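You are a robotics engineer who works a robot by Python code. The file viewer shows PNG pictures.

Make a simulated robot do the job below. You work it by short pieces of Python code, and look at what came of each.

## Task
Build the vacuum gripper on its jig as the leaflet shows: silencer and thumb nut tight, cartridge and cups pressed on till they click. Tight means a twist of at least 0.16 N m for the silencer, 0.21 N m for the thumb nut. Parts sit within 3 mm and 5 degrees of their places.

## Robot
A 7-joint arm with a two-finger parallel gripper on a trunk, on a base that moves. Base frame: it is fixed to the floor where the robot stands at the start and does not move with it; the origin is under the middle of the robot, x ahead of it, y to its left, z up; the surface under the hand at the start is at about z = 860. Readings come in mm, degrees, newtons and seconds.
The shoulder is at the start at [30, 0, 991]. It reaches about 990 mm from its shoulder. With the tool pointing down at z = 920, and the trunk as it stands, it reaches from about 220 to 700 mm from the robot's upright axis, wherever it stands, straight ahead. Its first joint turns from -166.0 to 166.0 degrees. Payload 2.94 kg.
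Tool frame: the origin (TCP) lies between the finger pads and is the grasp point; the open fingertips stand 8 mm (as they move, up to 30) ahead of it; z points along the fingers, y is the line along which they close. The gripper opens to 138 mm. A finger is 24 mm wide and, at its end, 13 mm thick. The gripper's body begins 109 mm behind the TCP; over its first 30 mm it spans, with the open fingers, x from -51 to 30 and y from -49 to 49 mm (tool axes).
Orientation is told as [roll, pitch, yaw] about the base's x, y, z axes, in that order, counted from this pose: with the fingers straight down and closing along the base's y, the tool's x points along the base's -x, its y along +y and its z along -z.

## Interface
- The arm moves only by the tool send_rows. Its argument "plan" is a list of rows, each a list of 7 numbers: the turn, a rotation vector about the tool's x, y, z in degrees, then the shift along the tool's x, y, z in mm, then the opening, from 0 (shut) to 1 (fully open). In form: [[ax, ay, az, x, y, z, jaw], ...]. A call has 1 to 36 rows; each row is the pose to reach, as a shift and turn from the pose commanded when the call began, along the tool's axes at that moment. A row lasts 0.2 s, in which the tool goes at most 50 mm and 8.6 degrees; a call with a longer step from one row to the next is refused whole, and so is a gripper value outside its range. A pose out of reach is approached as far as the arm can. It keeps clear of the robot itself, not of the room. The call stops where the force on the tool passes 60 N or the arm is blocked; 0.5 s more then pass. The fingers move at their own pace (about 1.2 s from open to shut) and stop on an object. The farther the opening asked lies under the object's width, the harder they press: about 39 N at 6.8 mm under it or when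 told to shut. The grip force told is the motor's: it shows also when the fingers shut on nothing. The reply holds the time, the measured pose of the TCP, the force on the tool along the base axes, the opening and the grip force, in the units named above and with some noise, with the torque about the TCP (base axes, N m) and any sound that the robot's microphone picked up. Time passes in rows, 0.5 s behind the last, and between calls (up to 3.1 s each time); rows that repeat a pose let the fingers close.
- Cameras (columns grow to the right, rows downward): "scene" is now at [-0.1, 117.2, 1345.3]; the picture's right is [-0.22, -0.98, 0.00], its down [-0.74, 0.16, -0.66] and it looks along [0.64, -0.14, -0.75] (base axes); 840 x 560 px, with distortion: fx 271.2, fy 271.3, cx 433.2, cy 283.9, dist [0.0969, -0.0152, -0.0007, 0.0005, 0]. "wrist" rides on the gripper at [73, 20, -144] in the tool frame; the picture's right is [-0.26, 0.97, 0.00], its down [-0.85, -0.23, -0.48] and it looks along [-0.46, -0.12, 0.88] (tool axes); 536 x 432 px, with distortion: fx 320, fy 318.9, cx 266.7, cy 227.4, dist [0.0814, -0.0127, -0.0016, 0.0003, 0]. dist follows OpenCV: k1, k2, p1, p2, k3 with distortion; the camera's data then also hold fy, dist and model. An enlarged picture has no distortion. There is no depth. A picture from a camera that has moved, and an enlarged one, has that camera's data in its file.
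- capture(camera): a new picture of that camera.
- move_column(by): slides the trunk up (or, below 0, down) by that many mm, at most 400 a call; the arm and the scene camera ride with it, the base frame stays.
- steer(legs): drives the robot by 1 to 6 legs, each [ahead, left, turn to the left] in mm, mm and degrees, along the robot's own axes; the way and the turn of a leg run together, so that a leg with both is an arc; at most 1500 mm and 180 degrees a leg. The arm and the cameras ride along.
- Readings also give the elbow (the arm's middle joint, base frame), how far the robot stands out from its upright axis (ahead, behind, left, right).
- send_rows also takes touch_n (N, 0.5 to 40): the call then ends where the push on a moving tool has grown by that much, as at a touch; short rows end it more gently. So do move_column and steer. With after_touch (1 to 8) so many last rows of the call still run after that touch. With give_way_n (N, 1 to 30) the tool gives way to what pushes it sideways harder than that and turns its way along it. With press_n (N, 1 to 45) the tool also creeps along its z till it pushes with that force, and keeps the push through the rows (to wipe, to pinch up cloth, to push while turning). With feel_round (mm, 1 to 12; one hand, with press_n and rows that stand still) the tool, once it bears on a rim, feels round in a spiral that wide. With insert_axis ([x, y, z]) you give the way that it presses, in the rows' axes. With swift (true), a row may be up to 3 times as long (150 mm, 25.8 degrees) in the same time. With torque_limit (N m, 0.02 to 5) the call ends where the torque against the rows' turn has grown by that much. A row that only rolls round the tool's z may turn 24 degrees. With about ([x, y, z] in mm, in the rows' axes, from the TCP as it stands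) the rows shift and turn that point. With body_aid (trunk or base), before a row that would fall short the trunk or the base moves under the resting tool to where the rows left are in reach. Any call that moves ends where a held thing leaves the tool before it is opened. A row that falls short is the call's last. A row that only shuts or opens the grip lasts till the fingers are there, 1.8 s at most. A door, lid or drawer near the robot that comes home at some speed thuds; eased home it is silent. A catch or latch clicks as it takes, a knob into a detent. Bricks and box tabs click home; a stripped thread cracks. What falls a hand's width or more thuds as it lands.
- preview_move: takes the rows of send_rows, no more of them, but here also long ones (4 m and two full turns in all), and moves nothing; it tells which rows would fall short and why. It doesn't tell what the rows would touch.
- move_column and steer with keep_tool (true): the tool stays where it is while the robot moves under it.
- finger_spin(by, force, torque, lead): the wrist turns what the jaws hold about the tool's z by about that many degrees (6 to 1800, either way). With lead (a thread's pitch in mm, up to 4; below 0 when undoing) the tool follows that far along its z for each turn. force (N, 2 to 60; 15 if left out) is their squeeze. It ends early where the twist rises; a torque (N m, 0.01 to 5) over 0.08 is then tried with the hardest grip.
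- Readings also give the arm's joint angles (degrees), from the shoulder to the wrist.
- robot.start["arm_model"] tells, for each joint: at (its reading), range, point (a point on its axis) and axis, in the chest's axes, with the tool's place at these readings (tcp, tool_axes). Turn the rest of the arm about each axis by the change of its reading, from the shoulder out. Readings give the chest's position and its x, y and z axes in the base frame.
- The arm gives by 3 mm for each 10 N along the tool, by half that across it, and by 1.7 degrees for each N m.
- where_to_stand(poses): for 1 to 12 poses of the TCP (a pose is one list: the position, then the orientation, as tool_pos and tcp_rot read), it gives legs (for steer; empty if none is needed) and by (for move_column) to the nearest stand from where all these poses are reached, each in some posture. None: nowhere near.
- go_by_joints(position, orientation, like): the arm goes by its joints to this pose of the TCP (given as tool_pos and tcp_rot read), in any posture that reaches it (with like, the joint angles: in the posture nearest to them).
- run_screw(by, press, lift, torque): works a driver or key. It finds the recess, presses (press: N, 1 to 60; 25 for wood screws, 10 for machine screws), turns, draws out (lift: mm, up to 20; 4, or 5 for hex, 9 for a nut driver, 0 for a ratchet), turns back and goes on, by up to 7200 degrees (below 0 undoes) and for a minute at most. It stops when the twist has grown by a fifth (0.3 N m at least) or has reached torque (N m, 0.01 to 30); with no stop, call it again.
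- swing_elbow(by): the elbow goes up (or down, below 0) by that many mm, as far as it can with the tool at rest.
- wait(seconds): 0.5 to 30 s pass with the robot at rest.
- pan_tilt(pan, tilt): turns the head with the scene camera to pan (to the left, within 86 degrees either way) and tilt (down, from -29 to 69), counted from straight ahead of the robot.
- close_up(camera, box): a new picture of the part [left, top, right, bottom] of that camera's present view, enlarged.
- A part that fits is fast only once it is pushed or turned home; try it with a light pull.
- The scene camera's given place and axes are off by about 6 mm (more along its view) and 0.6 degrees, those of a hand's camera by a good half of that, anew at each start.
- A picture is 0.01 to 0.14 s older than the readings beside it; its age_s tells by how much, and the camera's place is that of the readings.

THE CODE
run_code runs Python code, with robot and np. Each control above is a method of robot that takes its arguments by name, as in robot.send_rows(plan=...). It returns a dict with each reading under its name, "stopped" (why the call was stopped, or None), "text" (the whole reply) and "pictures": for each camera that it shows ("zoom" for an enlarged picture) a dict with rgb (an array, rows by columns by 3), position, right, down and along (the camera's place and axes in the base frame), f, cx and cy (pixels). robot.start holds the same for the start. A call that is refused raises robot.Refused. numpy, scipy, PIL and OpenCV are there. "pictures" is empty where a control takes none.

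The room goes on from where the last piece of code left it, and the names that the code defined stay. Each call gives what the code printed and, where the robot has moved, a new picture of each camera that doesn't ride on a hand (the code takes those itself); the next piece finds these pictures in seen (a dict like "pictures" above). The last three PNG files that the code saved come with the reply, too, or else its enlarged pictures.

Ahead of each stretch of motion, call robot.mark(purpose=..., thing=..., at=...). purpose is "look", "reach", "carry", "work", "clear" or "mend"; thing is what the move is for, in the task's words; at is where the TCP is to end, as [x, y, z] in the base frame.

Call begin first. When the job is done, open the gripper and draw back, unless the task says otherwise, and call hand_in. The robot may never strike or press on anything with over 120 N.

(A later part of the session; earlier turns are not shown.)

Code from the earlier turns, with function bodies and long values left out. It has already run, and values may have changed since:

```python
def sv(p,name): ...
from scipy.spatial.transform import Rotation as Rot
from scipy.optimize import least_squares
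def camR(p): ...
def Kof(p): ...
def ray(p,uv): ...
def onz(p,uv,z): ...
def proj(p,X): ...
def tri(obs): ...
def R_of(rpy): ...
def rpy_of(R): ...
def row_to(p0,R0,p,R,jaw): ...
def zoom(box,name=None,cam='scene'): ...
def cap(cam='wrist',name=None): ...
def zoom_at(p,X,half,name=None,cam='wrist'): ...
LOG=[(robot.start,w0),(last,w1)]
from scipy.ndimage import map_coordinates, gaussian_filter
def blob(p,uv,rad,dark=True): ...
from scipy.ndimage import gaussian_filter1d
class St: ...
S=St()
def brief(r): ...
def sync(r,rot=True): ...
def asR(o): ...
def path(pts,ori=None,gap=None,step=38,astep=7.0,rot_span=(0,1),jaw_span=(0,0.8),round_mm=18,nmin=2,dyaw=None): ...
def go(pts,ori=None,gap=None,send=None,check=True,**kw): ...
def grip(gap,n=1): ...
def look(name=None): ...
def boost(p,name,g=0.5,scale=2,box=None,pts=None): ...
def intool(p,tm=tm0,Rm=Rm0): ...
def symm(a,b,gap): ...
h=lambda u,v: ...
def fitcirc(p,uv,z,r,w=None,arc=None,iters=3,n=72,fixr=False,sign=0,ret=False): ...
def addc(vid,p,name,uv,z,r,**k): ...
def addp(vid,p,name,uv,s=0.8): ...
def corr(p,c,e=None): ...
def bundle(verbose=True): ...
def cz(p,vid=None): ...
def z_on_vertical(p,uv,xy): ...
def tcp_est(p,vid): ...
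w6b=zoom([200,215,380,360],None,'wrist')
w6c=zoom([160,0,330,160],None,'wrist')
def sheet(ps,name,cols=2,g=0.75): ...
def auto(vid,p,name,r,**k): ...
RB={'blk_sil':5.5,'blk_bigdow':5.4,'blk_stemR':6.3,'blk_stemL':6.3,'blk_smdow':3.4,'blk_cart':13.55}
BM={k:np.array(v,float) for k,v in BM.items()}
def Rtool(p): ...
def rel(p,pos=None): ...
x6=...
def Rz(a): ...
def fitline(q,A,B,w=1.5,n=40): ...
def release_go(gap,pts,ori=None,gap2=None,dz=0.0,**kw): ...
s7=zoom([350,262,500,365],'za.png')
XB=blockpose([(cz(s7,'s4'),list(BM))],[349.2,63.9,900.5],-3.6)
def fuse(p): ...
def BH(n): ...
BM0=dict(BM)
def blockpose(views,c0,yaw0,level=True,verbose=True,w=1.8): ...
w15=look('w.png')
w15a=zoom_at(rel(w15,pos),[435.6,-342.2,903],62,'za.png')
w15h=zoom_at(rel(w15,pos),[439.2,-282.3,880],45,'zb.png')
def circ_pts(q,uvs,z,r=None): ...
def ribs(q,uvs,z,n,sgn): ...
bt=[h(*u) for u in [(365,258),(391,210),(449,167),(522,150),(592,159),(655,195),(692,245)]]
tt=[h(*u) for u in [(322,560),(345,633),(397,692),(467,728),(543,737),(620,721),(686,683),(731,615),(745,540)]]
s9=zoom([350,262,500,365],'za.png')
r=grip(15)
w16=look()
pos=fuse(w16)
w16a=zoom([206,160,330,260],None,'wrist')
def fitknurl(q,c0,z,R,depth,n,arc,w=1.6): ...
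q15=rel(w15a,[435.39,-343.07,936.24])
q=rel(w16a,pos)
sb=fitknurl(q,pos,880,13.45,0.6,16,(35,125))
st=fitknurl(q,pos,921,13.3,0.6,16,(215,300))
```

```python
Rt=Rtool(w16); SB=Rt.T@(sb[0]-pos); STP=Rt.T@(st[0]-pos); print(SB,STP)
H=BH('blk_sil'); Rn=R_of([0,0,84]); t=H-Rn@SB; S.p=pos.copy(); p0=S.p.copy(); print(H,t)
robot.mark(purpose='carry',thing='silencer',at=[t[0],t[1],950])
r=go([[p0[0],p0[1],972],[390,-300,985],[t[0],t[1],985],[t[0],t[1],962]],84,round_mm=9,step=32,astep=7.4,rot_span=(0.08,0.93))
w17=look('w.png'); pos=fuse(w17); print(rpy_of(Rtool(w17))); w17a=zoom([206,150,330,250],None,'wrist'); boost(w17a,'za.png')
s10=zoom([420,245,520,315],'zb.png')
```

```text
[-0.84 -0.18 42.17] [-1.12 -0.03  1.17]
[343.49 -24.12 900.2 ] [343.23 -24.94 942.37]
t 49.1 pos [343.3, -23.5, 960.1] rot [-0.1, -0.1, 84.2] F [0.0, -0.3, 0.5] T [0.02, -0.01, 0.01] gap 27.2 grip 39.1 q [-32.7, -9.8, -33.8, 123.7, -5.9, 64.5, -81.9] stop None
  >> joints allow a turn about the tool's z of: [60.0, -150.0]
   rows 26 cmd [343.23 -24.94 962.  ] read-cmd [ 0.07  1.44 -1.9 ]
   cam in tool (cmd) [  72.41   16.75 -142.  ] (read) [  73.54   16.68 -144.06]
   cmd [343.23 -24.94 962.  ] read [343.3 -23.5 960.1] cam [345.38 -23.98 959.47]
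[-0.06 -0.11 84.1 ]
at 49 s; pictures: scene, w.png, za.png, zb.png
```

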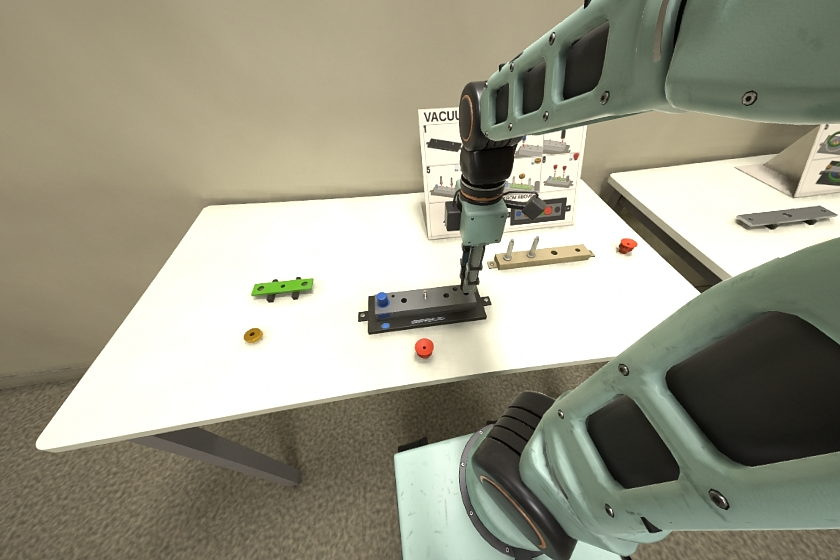

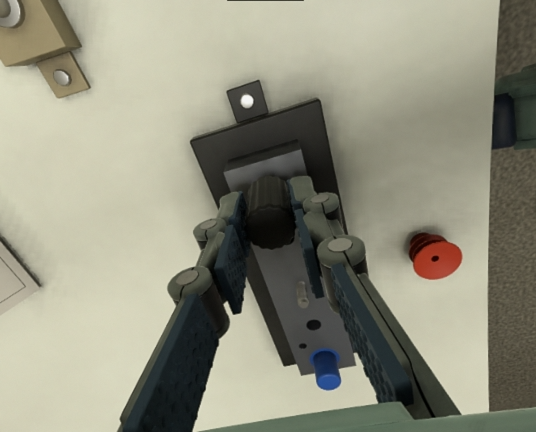

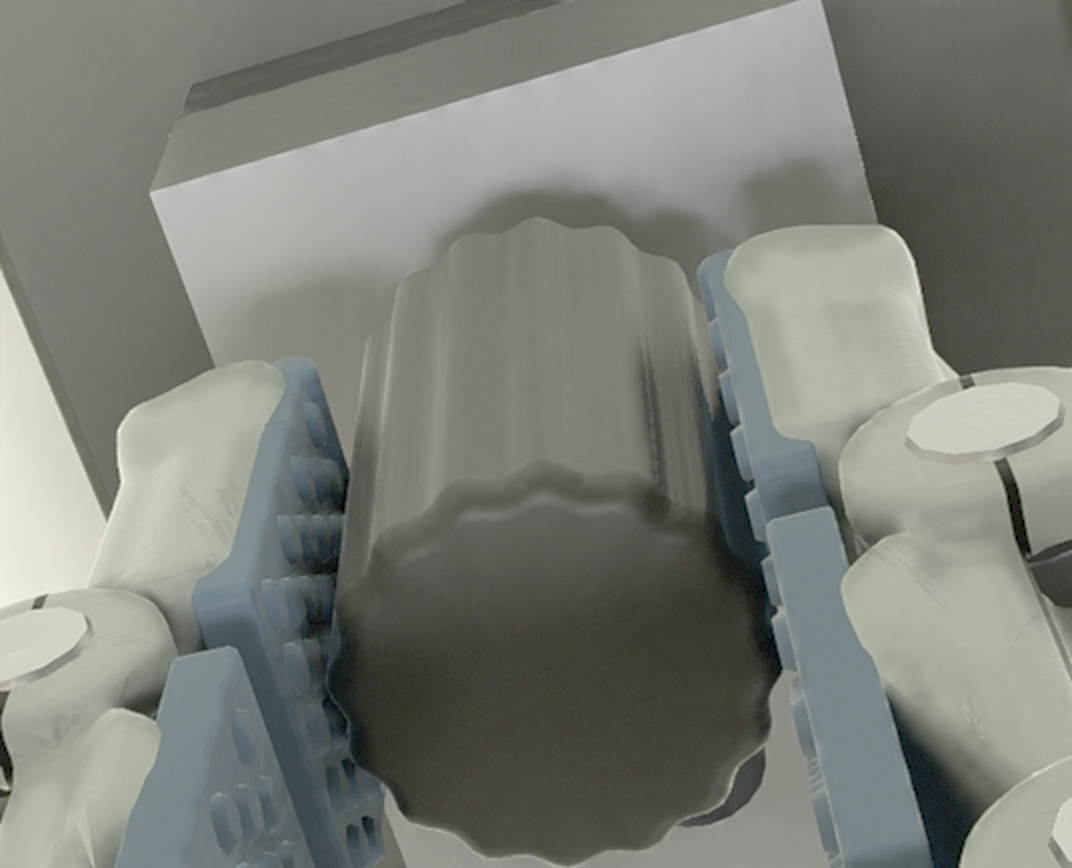

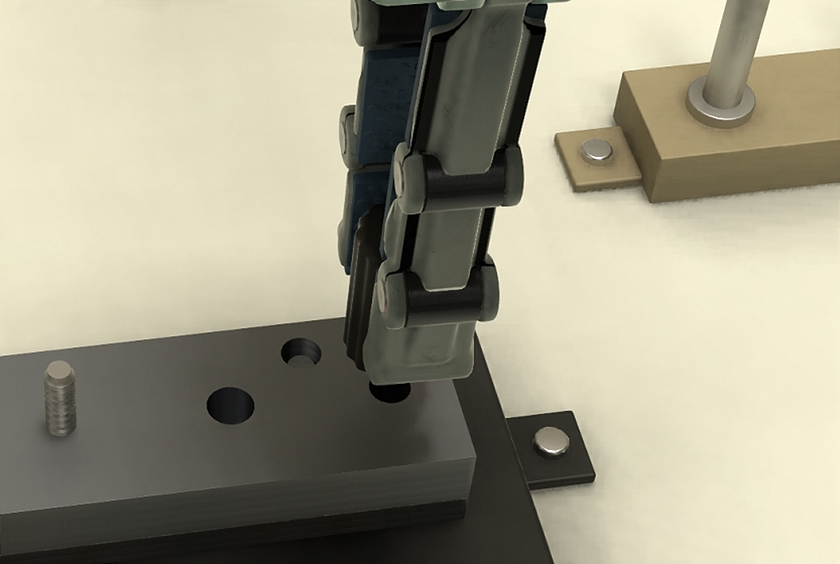

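```python
BW,BL=26.0,105.0
def model_pts(skip=()):
    pts=[];nrm=[];tag=[]
    for n in BM0:
        if n in skip: continue
        th=np.linspace(0,2*np.pi,48,endpoint=False); d=np.c_[np.cos(th),np.sin(th),0*th]; pts+=list(BM[n]+RB[n]*d);nrm+=list(d);tag+=[n[4:]]*48
    for s in (1,-1):
        if 'side%d'%s not in skip:
            for u in np.arange(-BL+2,BL-1,1.5): pts.append([s*BW,u,0]);nrm.append([s,0,0]);tag.append('side%d'%s)
        if 'end%d'%s not in skip:
            for v in np.arange(-BW+2,BW-1,0.8): pts.append([v,s*BL,0]);nrm.append([0,s,0]);tag.append('end%d'%s)
    return np.array(pts,float),np.array(nrm,float),np.array(tag)
def edgefit(qs,x0,skip=(),ws=(2.0,1.0,0.5),mp=None,draw=None,verbose=True,tilt=False):
    M,N,T=mp or model_pts(skip); x=np.array(x0,float)
    if tilt and len(x)==4: x=np.r_[x,0,0]
    RR=lambda x:(Rot.from_rotvec(np.radians([x[4],x[5],0])).as_matrix() if len(x)>4 else np.eye(3))@Rz(x[3])
    ims=[np.stack([gaussian_filter(np.sqrt(np.asarray(q['rgb'],float)[...,i]),0.9) for i in range(3)],-1) for q in qs]
    for w in ws:
        ob=[]
        for q,im in zip(qs,ims):
            o=np.linspace(-w,w,41); R=RR(x); X=(x[:3]+M@R.T)[:,None]+o[None,:,None]*(N@R.T)[:,None]; u=proj(q,X.reshape(-1,3))
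            ok=((u[:,0]>2)&(u[:,0]<im.shape[1]-3)&(u[:,1]>2)&(u[:,1]<im.shape[0]-3)).reshape(-1,41).all(1)
            v=np.stack([map_coordinates(im[...,i],[u[:,1],u[:,0]],order=3,mode='nearest') for i in range(3)],-1).reshape(-1,41,3); u=u.reshape(-1,41,2)
            g=np.linalg.norm(gaussian_filter1d(v,1,axis=1,order=1,mode='nearest'),axis=2)/np.linalg.norm(u[:,1]-u[:,0],axis=1)[:,None]; k=g.argmax(1); i=np.arange(len(k))
            ok&=(k>1)&(k<39)&(g[i,k]>0.12); ob.append((np.array(q['position']),X[i,k][ok]-q['position'],ok,u[i,k][ok]))
        def f(x):
            R=RR(x); out=[]
            for o,v,ok,_ in ob:
                ol=R.T@(o-x[:3]); vl=v@R; Xl=ol+vl*((M[ok][:,2]-ol[2])/vl[:,2])[:,None]; out.append(((Xl-M[ok])*N[ok]).sum(1))
            return np.concatenate(out)
        s=least_squares(f,x,loss='cauchy',f_scale=w*0.15); x=s.x
    tags=np.concatenate([T[o[2]] for o in ob]); inl=np.abs(s.fun)<0.25
    if verbose: print('   fit',x,{str(t):(int((inl&(tags==t)).sum()),float(np.median(s.fun[inl&(tags==t)]).round(2))) for t in sorted(set(tags[inl]))})
    if draw: boost(qs[0],draw,pts=ob[0][3][inl[:len(ob[0][3])]])
    return x
xx=edgefit([rel(w6c,LOG[6][0]['tool_pos']),rel(w6b,LOG[6][0]['tool_pos'])],np.r_[x6[:3],x6[5]])
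xx=edgefit([cz(s7,'s4')],np.r_[XB[:3],XB[5]])
w17b=zoom([205,128,330,228],None,'wrist'); w17c=zoom([245,270,385,385],None,'wrist')
xb=edgefit([rel(w17b,pos),rel(w17c,pos)],[XB[0],XB[1],900.2,XB[5]],skip=('blk_sil','blk_stemR','blk_bigdow'),draw='za.png')
def HB(x,n): return x[:3]+Rz(x[3])@BM[n]
Rt=Rtool(w17); q=rel(w17a,pos); b0=pos+Rt@SB; t0=pos+Rt@STP
sb=fitknurl(q,b0,b0[2],13.45,0.6,16,(215,305)); st=fitknurl(q,t0,t0[2],13.3,0.6,16,(35,120)); print('tcp',pos,'port',HB(xb,'blk_sil'),'\n',b0,sb,'\n',t0,st)
```

```text
fit [328.51  65.24 975.56  -2.94] {'bigdow': (48, -0.04), 'cart': (31, -0.01), 'end-1': (61, 0.01), 'side-1': (105, -0.02), 'side1': (107, -0.02), 'sil': (48, -0.05), 'smdow': (48, -0.01), 'stemL': (47, 0.07), 'stemR': (48, -0.05)}
   fit [349.01  63.69 901.64  -3.63] {'bigdow': (47, 0.02), 'cart': (37, 0.0), 'end-1': (62, 0.0), 'end1': (62, -0.0), 'side-1': (138, 0.06), 'side1': (138, 0.01), 'sil': (48, -0.04), 'smdow': (43, -0.05), 'stemL': (48, -0.03), 'stemR': (48, -0.03)}
   fit [350.05  63.83 901.33  -3.77] {'cart': (24, -0.06), 'end-1': (62, -0.0), 'end1': (35, -0.01), 'side-1': (56, 0.06), 'side1': (100, 0.01), 'smdow': (48, -0.09), 'stemL': (48, -0.04)}
tcp [343.97 -24.14 960.52] port [344.27 -23.98 901.33] 
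 [344.28 -23.24 918.36] (array([344.27, -23.28, 918.36]), 0.35, 5.6, 0.028) 
 [344.11 -23.02 959.35] (array([343.97, -23.08, 959.35]), 0.36, 5.0, 0.045)
at 49 s; pictures: za.png
```

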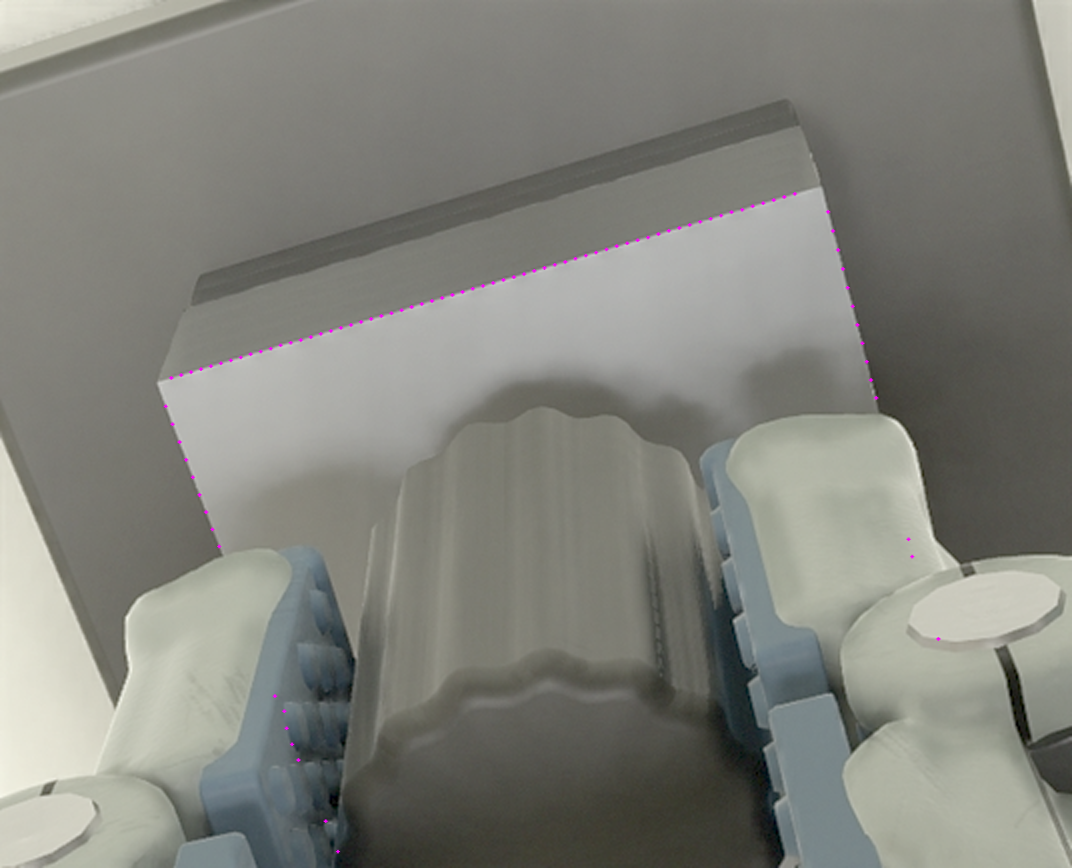

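```python
S.p=pos.copy(); S.R=Rtool(w17); t=pos+[0,-0.65,0]
r=go([[t[0],t[1],956],[t[0],t[1],943]],step=2.0,round_mm=1,send=dict(touch_n=4))
def meas(boxes,skip,x0=None,draw=None):
    w=look('w.png'); pos=fuse(w); zs=[zoom(b,None,'wrist') for b in boxes]
    x=edgefit([rel(z,pos) for z in zs],x0 if x0 is not None else [XB[0]+0.4,XB[1],900.5,XB[5]],skip=skip,draw=draw,ws=(3,1.5,0.8,0.5)); return w,pos,x,zs
w18,pos,xb,zs=meas([[205,135,330,235],[245,275,395,396]],('blk_sil','blk_stemR','blk_bigdow'),draw='za.png')
print('base-port',pos+Rtool(w18)@SB-HB(xb,'blk_sil'))
for a in (60,90,180,240):
    n=int(np.ceil(a/20)); print(a,robot.preview_move(plan=[[0,0,a*(i+1)/n,0,0,0,S.jaw] for i in range(n)])['text'])
```

```text
t 51.4 pos [344.3, -24.4, 945.3] rot [0.1, 0.3, 84.1] F [0.7, -0.3, 0.1] T [0.05, 0.06, 0.02] gap 27.2 grip 38.6 q [-32.5, -8.5, -34.0, 125.1, -5.7, 62.2, -82.2] stop stopped in row 9: the force on the tool changed by as much as was asked; the commanded pose now lies on the row's line, as far along as the tool got
  >> joints allow a turn about the tool's z of: [60.0, -150.0]
  >> stopped in row 9: the force on the tool changed by as much as was asked; the commanded pose now lies on the row's line, as far along as the tool got
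   rows 10 cmd [344.3 -24.4 945.3] read-cmd [0. 0. 0.]
   cam in tool (cmd) [  70.62   17.65 -145.86] (read) [  71.67   18.06 -145.3 ]
   cmd [344.3 -24.4 945.3] read [344.3 -24.4 945.3] cam [345.42 -22.77 945.98]
   fit [350.67  64.23 900.16  -3.83] {'cart': (25, -0.08), 'end-1': (62, 0.0), 'end1': (35, -0.05), 'side-1': (66, 0.05), 'side1': (104, 0.02), 'smdow': (48, -0.08), 'stemL': (48, -0.03)}
base-port [0.12 0.35 3.2 ]
60 every row is in reach
90 every row is in reach
180 every row is in reach
240 every row is in reach
at 51 s; pictures: scene, w.png, za.png
```

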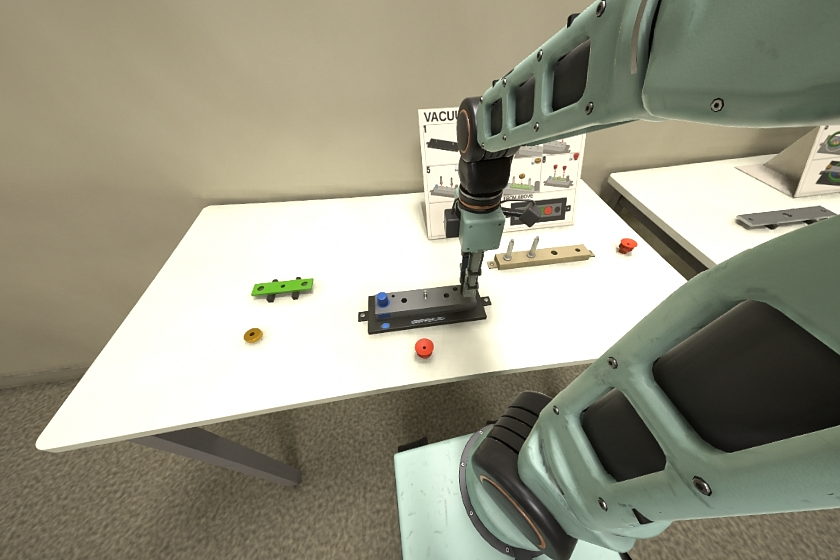

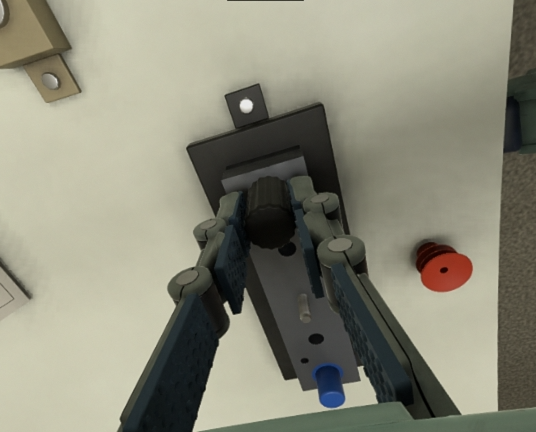

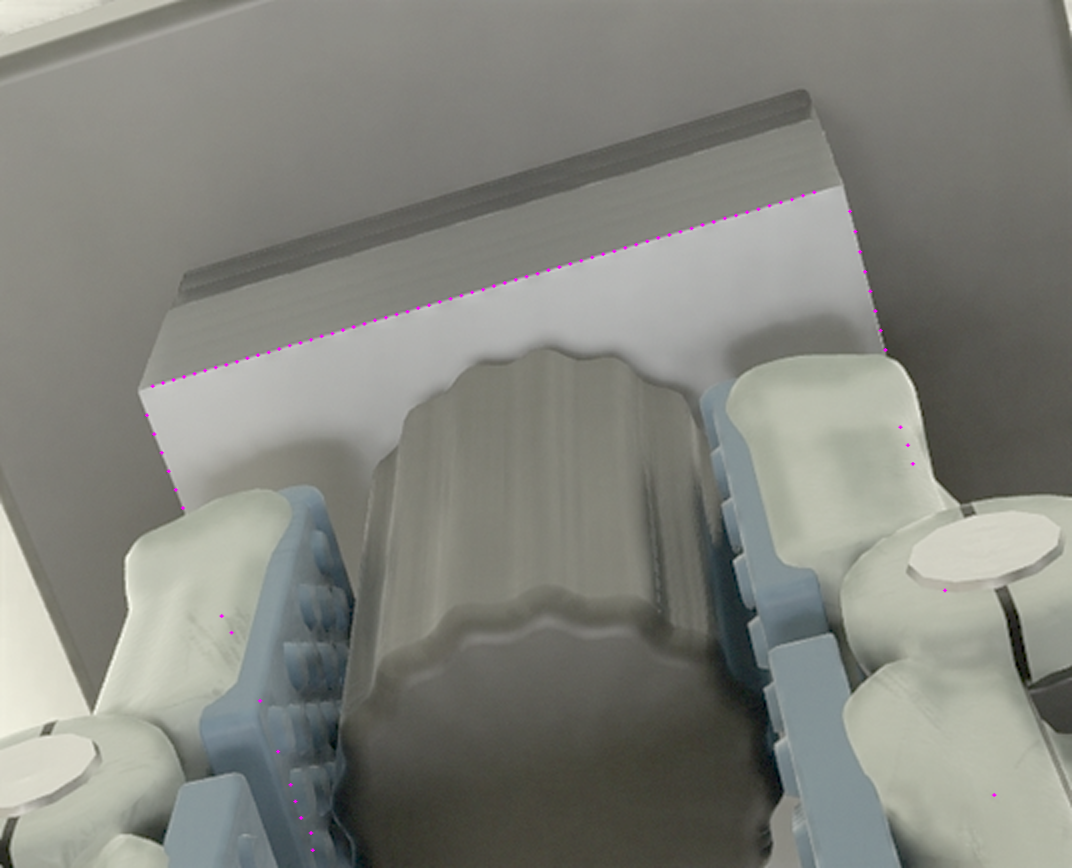

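```python
robot.mark(purpose='work',thing='silencer',at=[344,-24,942])
def turn(a,per,about=None,dz=0,**kw):
    n=int(np.ceil(abs(a)/per)); rows=[[0,0,a*(i+1)/n,0,0,dz*(i+1)/n,S.jaw] for i in range(n)]
    if about is not None: kw['about']=[float(v) for v in about]
    r=robot.send_rows(plan=rows,**kw); S.last=r; brief(r); sync(r); return r
try: r=turn(240,16,about=[-0.9,-0.1,0],press_n=5,torque_limit=0.14)
except robot.Refused as e:
    print('refused',e); r=turn(240,8,about=[-0.9,-0.1,0],press_n=5,torque_limit=0.14)
w19=look('w.png'); pos=fuse(w19); s11=zoom([420,245,520,315],'zb.png')
```

```text
t 53.0 pos [343.9, -24.2, 945.1] rot [-0.1, 0.1, 20.4] F [-0.2, -0.3, -0.1] T [0.06, -0.03, 0.02] gap 27.2 grip 38.5 q [-24.1, -7.9, -26.6, 125.2, -4.1, 62.0, -20.3] stop stopped in row 6: the arm was blocked (arm near the robot's body); the commanded pose is now the measured one
  >> joints allow a turn about the tool's z of: [0.0, -220.0]
  >> stops so far: 1
  >> stopped in row 6: the arm was blocked (arm near the robot's body); the commanded pose is now the measured one
   cam in tool (cmd) [  71.78   19.41 -145.11] (read) [  71.78   19.41 -145.11]
   cmd [343.9 -24.2 945.1] read [343.9 -24.2 945.1] cam [344.17 -23.59 945.59]
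at 53 s; pictures: scene, w.png, zb.png
```

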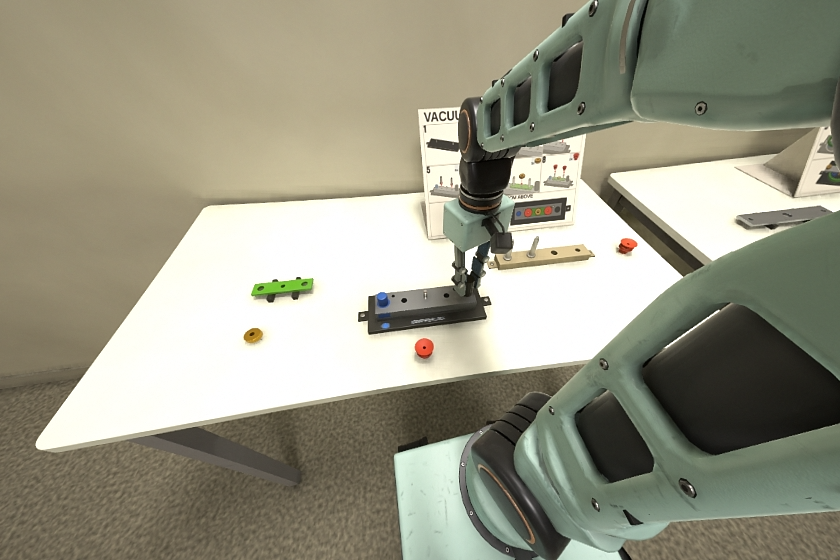

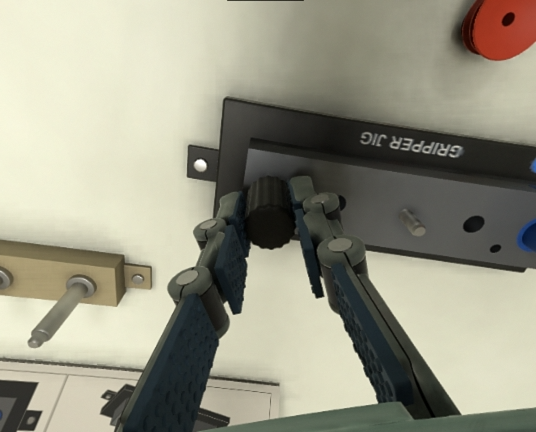

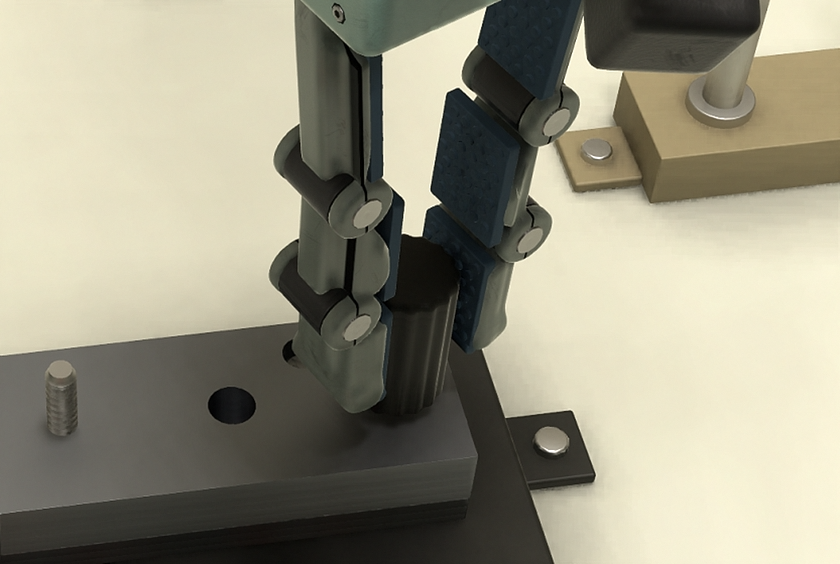

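```python
zs=[zoom(b,None,'wrist') for b in ([215,120,400,269],[370,150,536,284])]
xb=edgefit([rel(z,pos) for z in zs],[XB[0]+0.4,XB[1],900.5,XB[5]],skip=('blk_sil','blk_stemR','blk_bigdow'),ws=(3,1.5,0.8,0.5)); print('base-port',pos+Rtool(w19)@SB-HB(xb,'blk_sil'),S.last['elbow'])
robot.mark(purpose='mend',thing='silencer',at=[344,-24,945])
r=robot.swing_elbow(by=-10); S.last=r; brief(r); print(r['elbow']); sync(r)
```

```text
fit [350.21  63.89 900.15  -3.81] {'cart': (23, -0.12), 'end-1': (46, -0.02), 'side-1': (130, 0.03), 'side1': (101, 0.02), 'smdow': (48, -0.05), 'stemL': (48, -0.0)}
base-port [0.47 0.04 2.94] [20.1, -21.5, 1354.9]
t 54.3 pos [343.9, -24.2, 945.0] rot [-0.1, 0.1, 20.4] F [0.4, 0.5, -0.4] T [0.01, -0.04, 0.0] gap 27.2 grip 39.1 q [-56.6, -13.1, -54.3, 125.2, -12.0, 63.2, -11.5] stop None
  >> stops so far: 1
[19.0, -67.2, 1347.8]
at 54 s; pictures: scene, 188_zoom.png, 189_zoom.png
```

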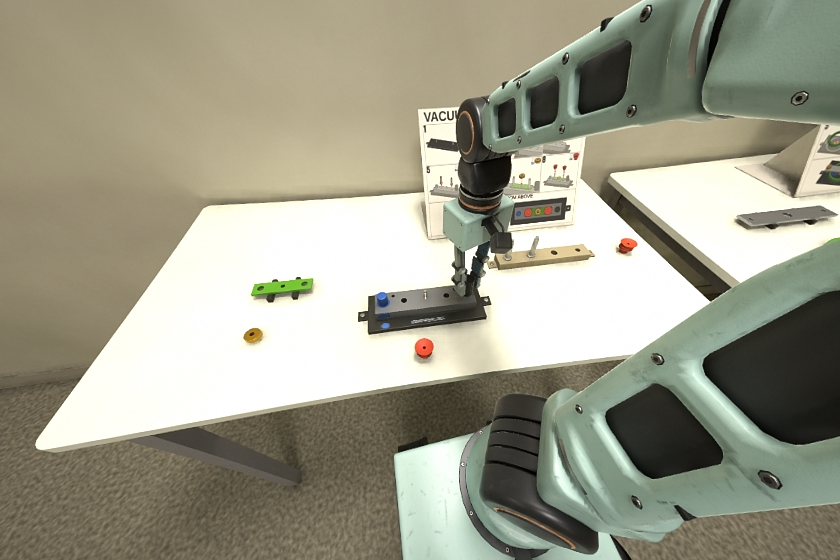

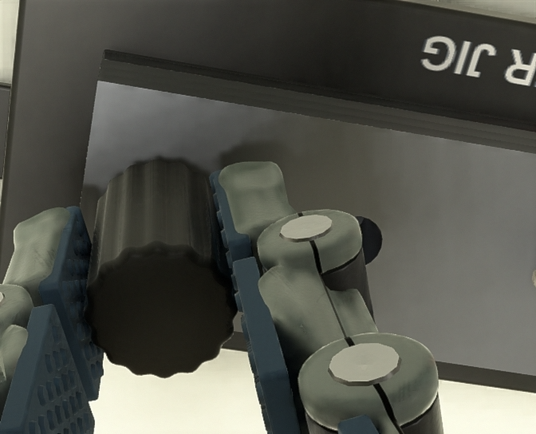

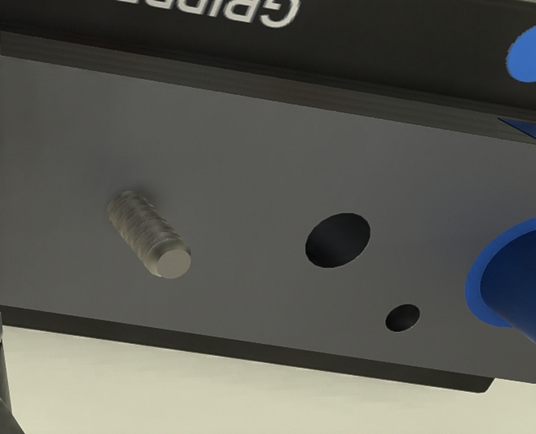

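```python
robot.mark(purpose='work',thing='silencer',at=[344,-24,942])
r=turn(165,16.5,about=[-0.9,-0.1,0],press_n=5,torque_limit=0.14)
def tiles(q,x,n=3,half=75,us=None):
    out=[]
    for u in (us or np.linspace(-80,80,n)):
        X=np.array(x[:3])+Rz(x[3])@np.array([0,u,0]); uv=proj(q,X)[0]
        if -20<uv[0]<556 and -20<uv[1]<430: out.append(zoom_at(q,X,half))
    return out
XB4=np.array([350.1,63.9,900.3,-3.78])
def meas(skip,draw=None,name='w.png',us=None):
    w=look(name); pos=fuse(w); zs=tiles(rel(w,pos),XB4,us=us)
    x=edgefit([rel(z,pos) for z in zs],XB4,skip=skip,draw=draw,ws=(3,1.5,0.8,0.5)); return w,pos,x,zs
w20,pos,xb,zs=meas(('blk_sil','blk_cart'),draw='za.png'); print('base-port',pos+Rtool(w20)@SB-HB(xb,'blk_sil'))
```

```text
t 56.8 pos [344.6, -23.8, 945.4] rot [0.1, 0.1, -144.8] F [-0.7, 0.2, 5.2] T [-0.01, -0.01, 0.02] gap 27.2 grip 38.7 q [-27.0, -7.9, -29.3, 125.2, -4.3, 61.8, 145.3] stop None
  >> joints allow a turn about the tool's z of: [0.0, -360.0]
  >> stops so far: 1
   cam in tool (cmd) [  74.84   20.81 -145.43] (read) [  74.84   20.81 -145.43]
   cmd [344.6 -23.8 945.4] read [344.6 -23.8 945.4] cam [345.15 -22.77 946.21]
   fit [350.12  64.16 901.19  -3.7 ] {'bigdow': (42, -0.01), 'end-1': (18, -0.03), 'side-1': (59, -0.02), 'side1': (71, 0.0), 'stemR': (72, 0.03)}
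base-port [-0.4  -0.11  2.31]
at 57 s; pictures: scene, w.png, za.png
```

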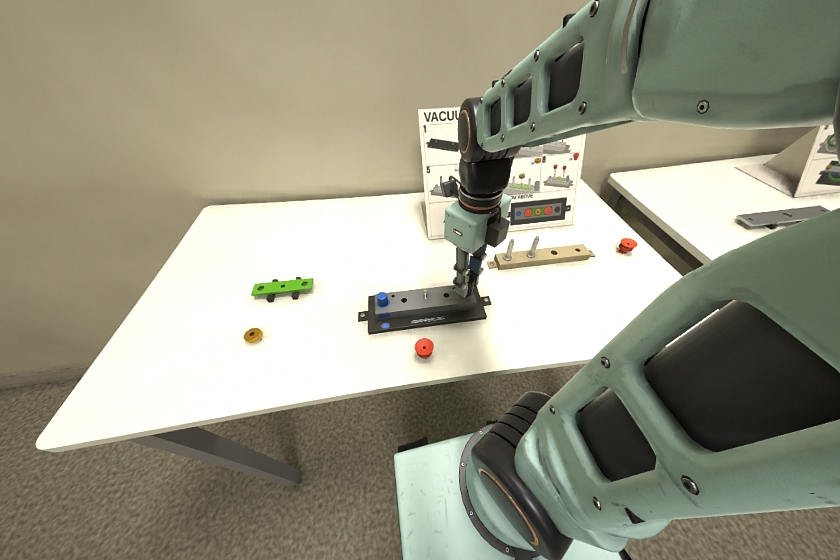

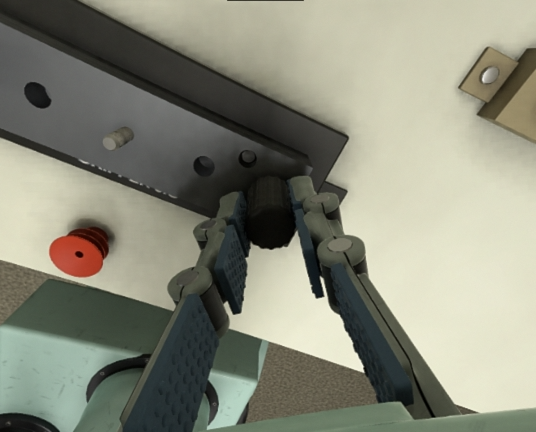

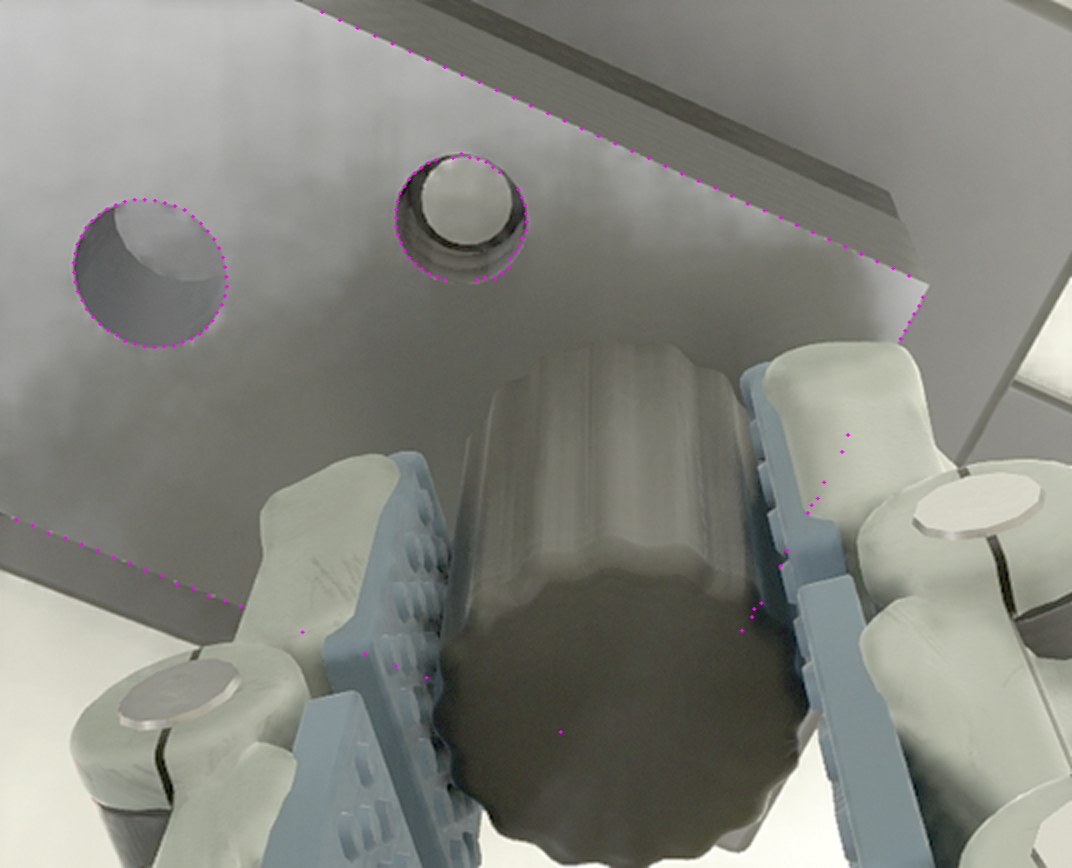

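```python
Rt=Rtool(w20); d=Rt.T@((HB(xb,'blk_sil')-pos)*[1,1,0]); print(d)
j=36/138; rows=[[0,0,0,0,0,-2.2,S.jaw],[0,0,0,0,0,-2.2,j]]+[[0,0,-170*(i+1)/9,d[0]*(i+1)/9,d[1]*(i+1)/9,-2.2,j] for i in range(9)]
r=robot.send_rows(plan=[[float(v) for v in x] for x in rows]); S.jaw=j; S.last=r; brief(r); sync(r)
w21,pos,xb,zs=meas(('blk_sil','blk_cart'),draw='za.png'); print('tcp-port',pos-HB(xb,'blk_sil'),rpy_of(Rtool(w21)))
s12=zoom([420,245,520,315],'zb.png')
```

```text
[-0.4  -0.04 -0.  ]
t 59.6 pos [344.9, -22.8, 946.5] rot [-0.1, 0.0, 25.2] F [0.3, 0.0, 0.5] T [-0.01, 0.0, 0.01] gap 36.2 grip 0.1 q [-47.3, -10.5, -47.0, 125.1, -8.7, 62.4, -19.9] stop None
  >> joints allow a turn about the tool's z of: [170.0, -210.0]
  >> stops so far: 1
   cam in tool (cmd) [  70.32   18.25 -143.93] (read) [  70.32   18.25 -143.93]
   cmd [344.9 -22.8 946.5] read [344.9 -22.8 946.5] cam [346.91 -22.84 945.75]
   fit [350.77  64.49 900.62  -3.5 ] {'bigdow': (24, 0.02), 'end-1': (33, -0.07), 'end1': (10, -0.1), 'side-1': (158, 0.02), 'side1': (131, 0.03), 'smdow': (48, -0.04), 'stemL': (93, -0.01), 'stemR': (30, -0.11)}
tcp-port [ 0.17  0.53 45.63] [-0.09 -0.02 25.18]
at 60 s; pictures: scene, w.png, za.png, zb.png
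```

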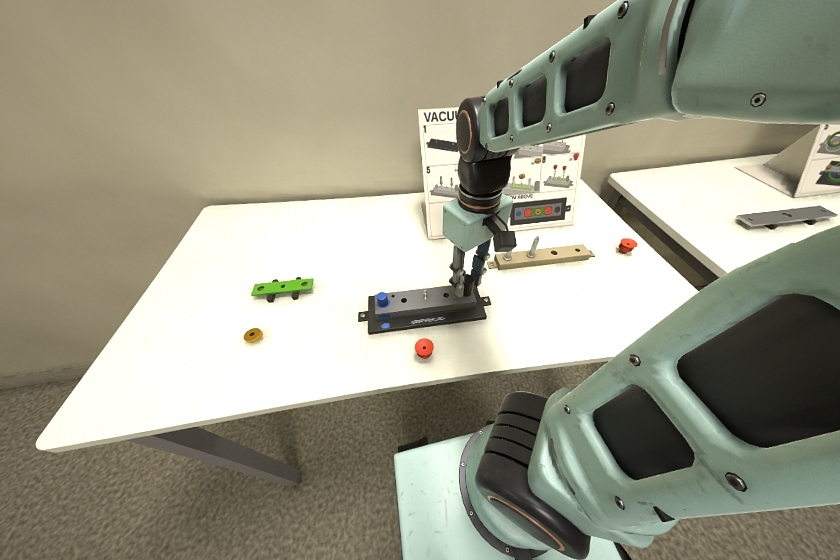

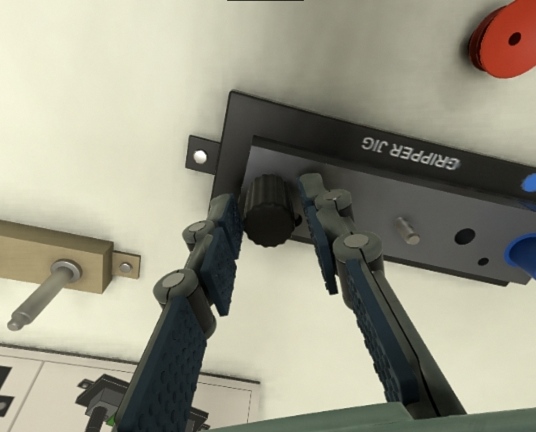

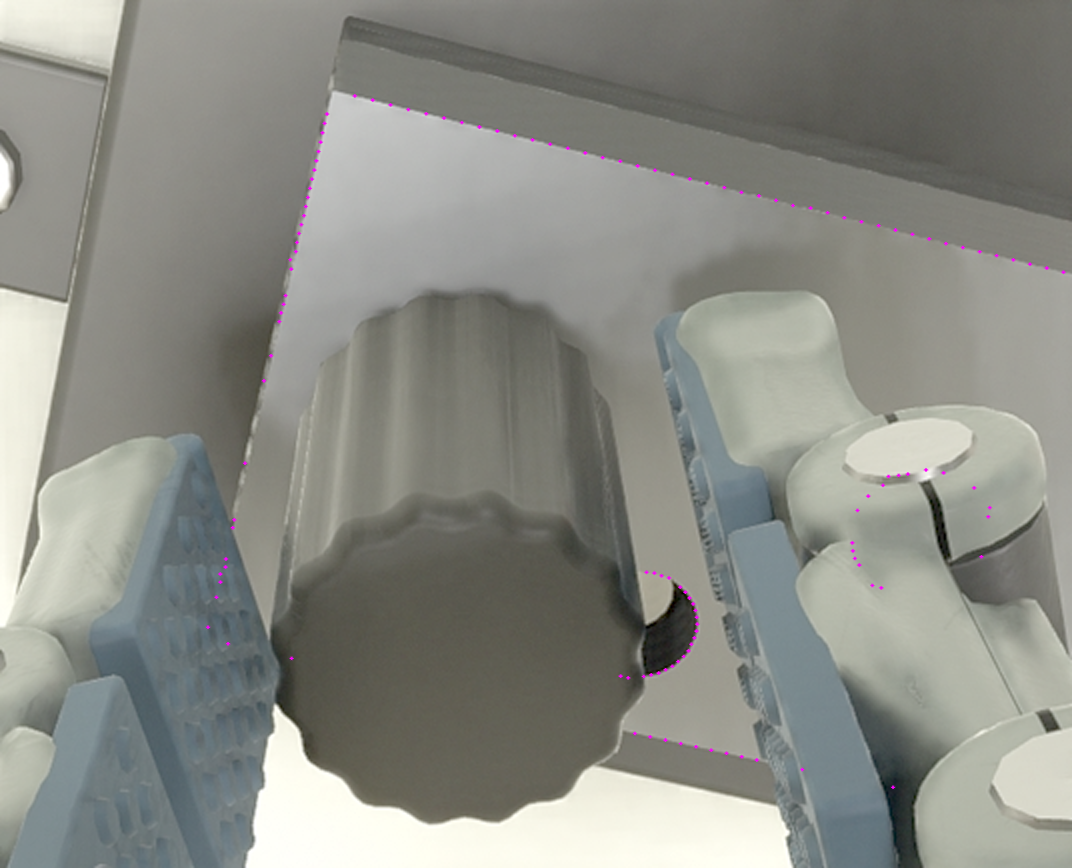

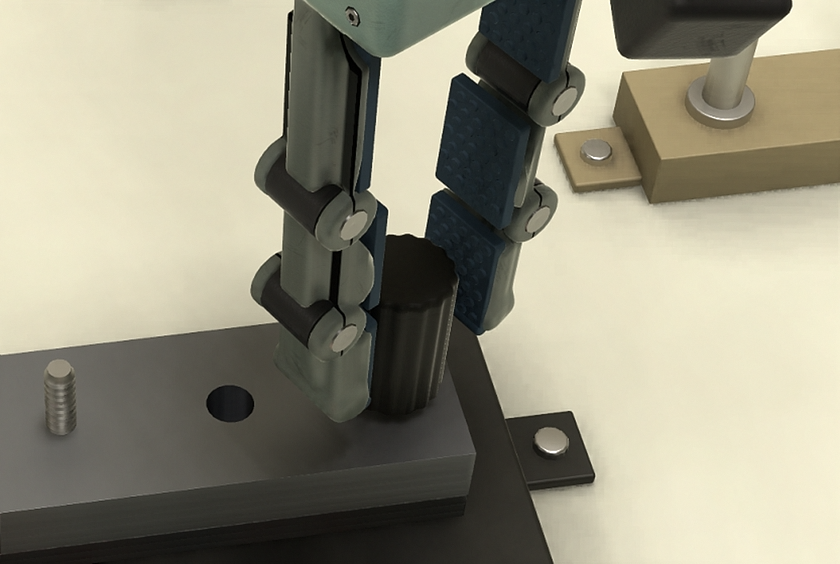

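```python
def siltop(z,pos,xb,w):
    q=rel(z,pos); Hs=HB(xb,'blk_sil'); a=np.degrees(np.arctan2(*(Hs-q['position'])[[1,0]])); zz=Hs[2]+42.5
    k=fitknurl(q,Hs,zz,13.3,0.6,16,(a-45,a+45)); u=proj(q,k[0])[0]; X=z_on_vertical(q,u,Hs); print('   silencer top over block',X-Hs,k)
siltop(zs[0],pos,xb,w21)
r=robot.finger_spin(by=1200,force=15,torque=0.23,lead=1.4); S.last=r; brief(r); sync(r); S.jaw=r['finger_gap']/138
w22,pos,xb,zs=meas(('blk_sil','blk_cart'),draw='za.png'); print('tcp-port',pos-HB(xb,'blk_sil'),rpy_of(Rtool(w22))); siltop(zs[0],pos,xb,w22)
s13=zoom([420,245,520,315],'zb.png')
```

```text
silencer top over block [-0.02  0.1  44.65] (array([346.52, -23.02, 943.12]), 0.35, 1.3, 0.021)
t 100.2 pos [344.4, -22.5, 941.5] rot [0.5, 0.5, -35.4] F [0.5, 0.1, 0.4] T [0.04, 0.03, -0.03] gap 40.6 grip 0.0 q [-62.2, -14.9, -59.3, 125.5, -13.6, 62.9, 45.9] stop the twist at the wrist rose to the torque asked for
  >> mean force: [0.18, 0.18, -0.04]
  >> stops so far: 1
  >> fingers rolled: 834.0
  >> strokes: 7
  >> stopped: the twist at the wrist rose to the torque asked for
   cam in tool (cmd) [  70.17   18.81 -145.83] (read) [  70.17   18.81 -145.83]
   cmd [344.4 -22.5 941.5] read [344.4 -22.5 941.5] cam [344.71 -24.92 942.63]
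   fit [350.55  64.48 900.32  -3.71] {'bigdow': (11, 0.09), 'end-1': (19, -0.01), 'side-1': (55, -0.01), 'side1': (45, -0.0), 'stemR': (65, 0.07)}
tcp-port [-0.35  0.03 41.56] [  0.44   0.49 -35.45]
   silencer top over block [-0.06 -0.06 40.24] (array([344.  , -22.5 , 942.82]), 0.31, -7.5, 0.076)
at 100 s; pictures: scene, w.png, za.png, zb.png
```

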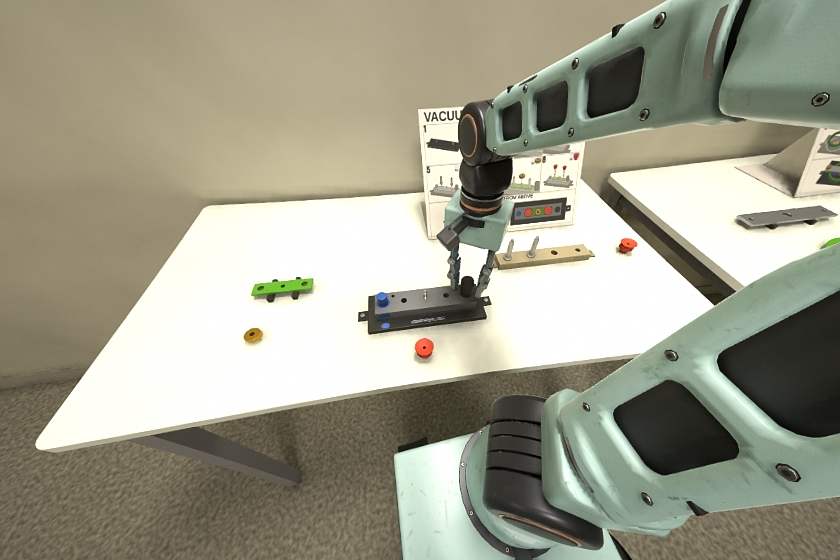

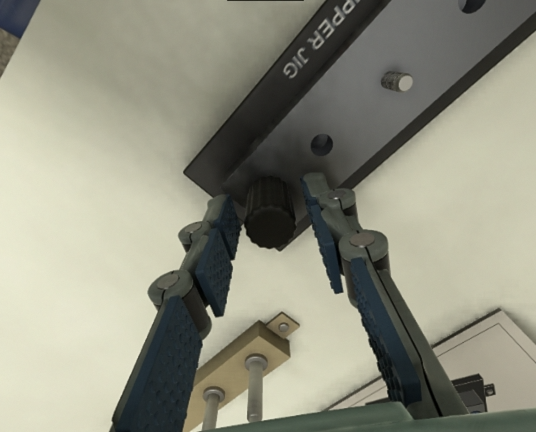

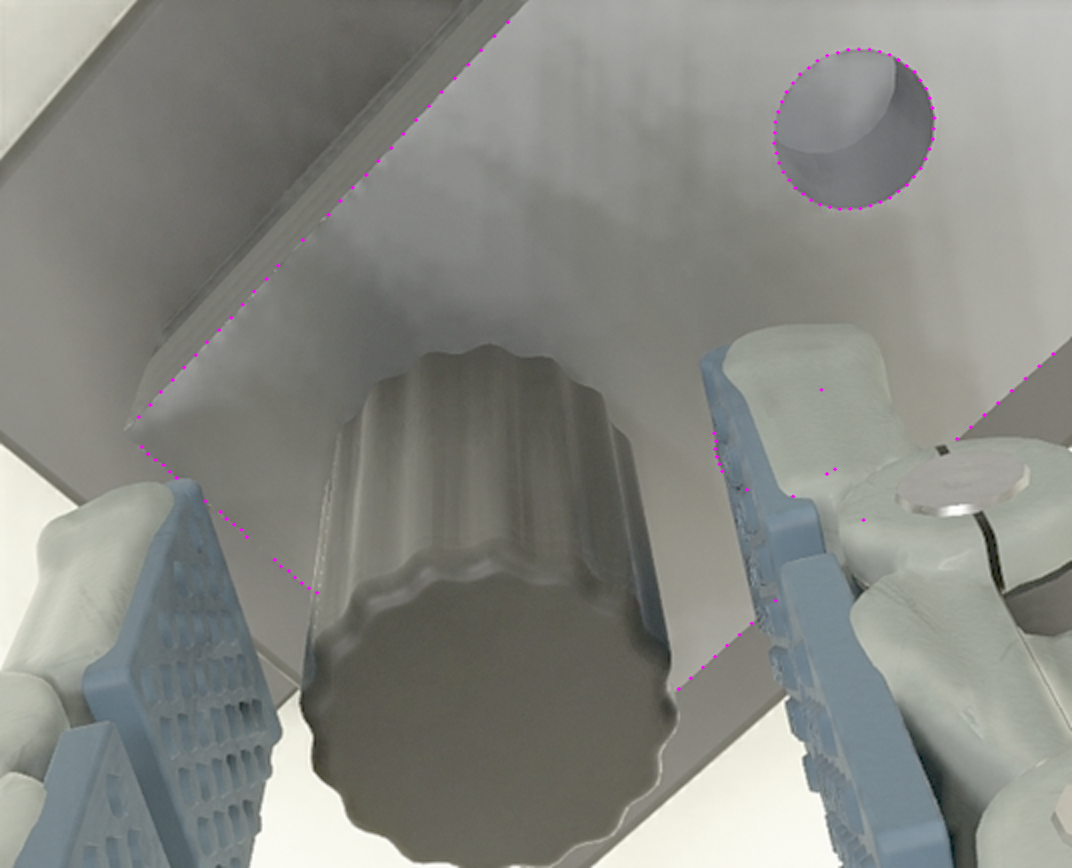

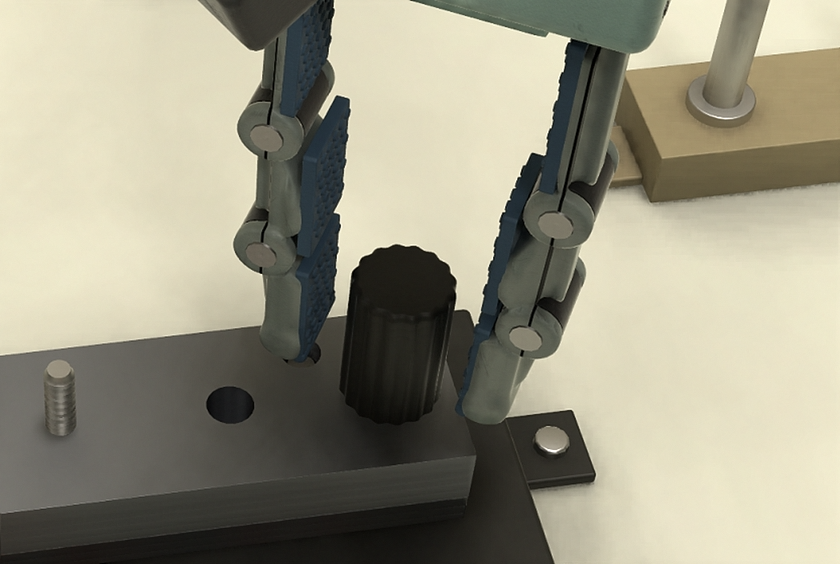

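```python
S.p=pos.copy(); S.R=Rtool(w22); p0=S.p.copy()
ST1=np.array([446.5,-162.5]); ST2=np.array([442.7,-222.4])
robot.mark(purpose='reach',thing='stem',at=[ST1[0],ST1[1],927])
r=go([[p0[0],p0[1],992],[ST1[0],ST1[1],992],[ST1[0],ST1[1],940]],-93.7,32,round_mm=10,step=26,rot_span=(0.1,0.85),jaw_span=(0.25,0.8))
def stemfit(w,pos,c0,name='za.png',arc=(20,160)):
    "c0: collar top centre; returns collar and tip centres"
    c0=np.array(c0,float); z=zoom_at(rel(w,pos),c0+[0,0,30],62); q=rel(z,pos)
    c=fitcirc(q,proj(q,c0-[0,0,3.6])[0],c0[2]-3.6,10,arc=arc,w=2.2,fixr=True,ret=True)
    t=fitcirc(q,proj(q,np.r_[c[1][:2],c0[2]+55])[0],c0[2]+55,2.6,w=1.0,ret=True)
    boost(z,name,pts=np.vstack([c[4],t[4]])); print('   collar',c[1],round(c[3],3),'tip',t[1],round(t[2],2),round(t[3],3),'tcp',pos); return c[1],t[1]
w23=look('w.png'); pos=fuse(w23); c,tp=stemfit(w23,pos,np.r_[ST1,884]); print(rpy_of(Rtool(w23)))
s14=zoom([420,255,520,325],'zb.png')
```

```text
t 103.0 pos [446.0, -161.7, 938.5] rot [0.0, 0.0, -93.5] F [-0.1, 0.3, 0.8] T [0.04, 0.02, 0.0] gap 33.4 grip 0.1 q [-31.5, 27.0, -68.8, 102.6, 26.8, 69.3, 48.7] stop None
  >> joints allow a turn about the tool's z of: [150.0, -240.0]
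  >> stops so far: 1
   rows 12 cmd [ 446.5 -162.5  940. ] read-cmd [-0.5  0.8 -1.5]
   cam in tool (cmd) [  73.81   19.48 -143.3 ] (read) [  72.97   20.28 -144.8 ]
   cmd [ 446.5 -162.5  940. ] read [ 446.  -161.7  938.5] cam [ 444.95 -161.37  938.64]
   collar [ 446.17 -163.47  880.4 ] 0.167 tip [ 446.13 -162.95  939.  ] 2.81 0.015 tcp [ 445.82 -161.86  939.05]
[ -0.11   0.   -93.39]
at 103 s; pictures: scene, w.png, za.png, zb.png
```

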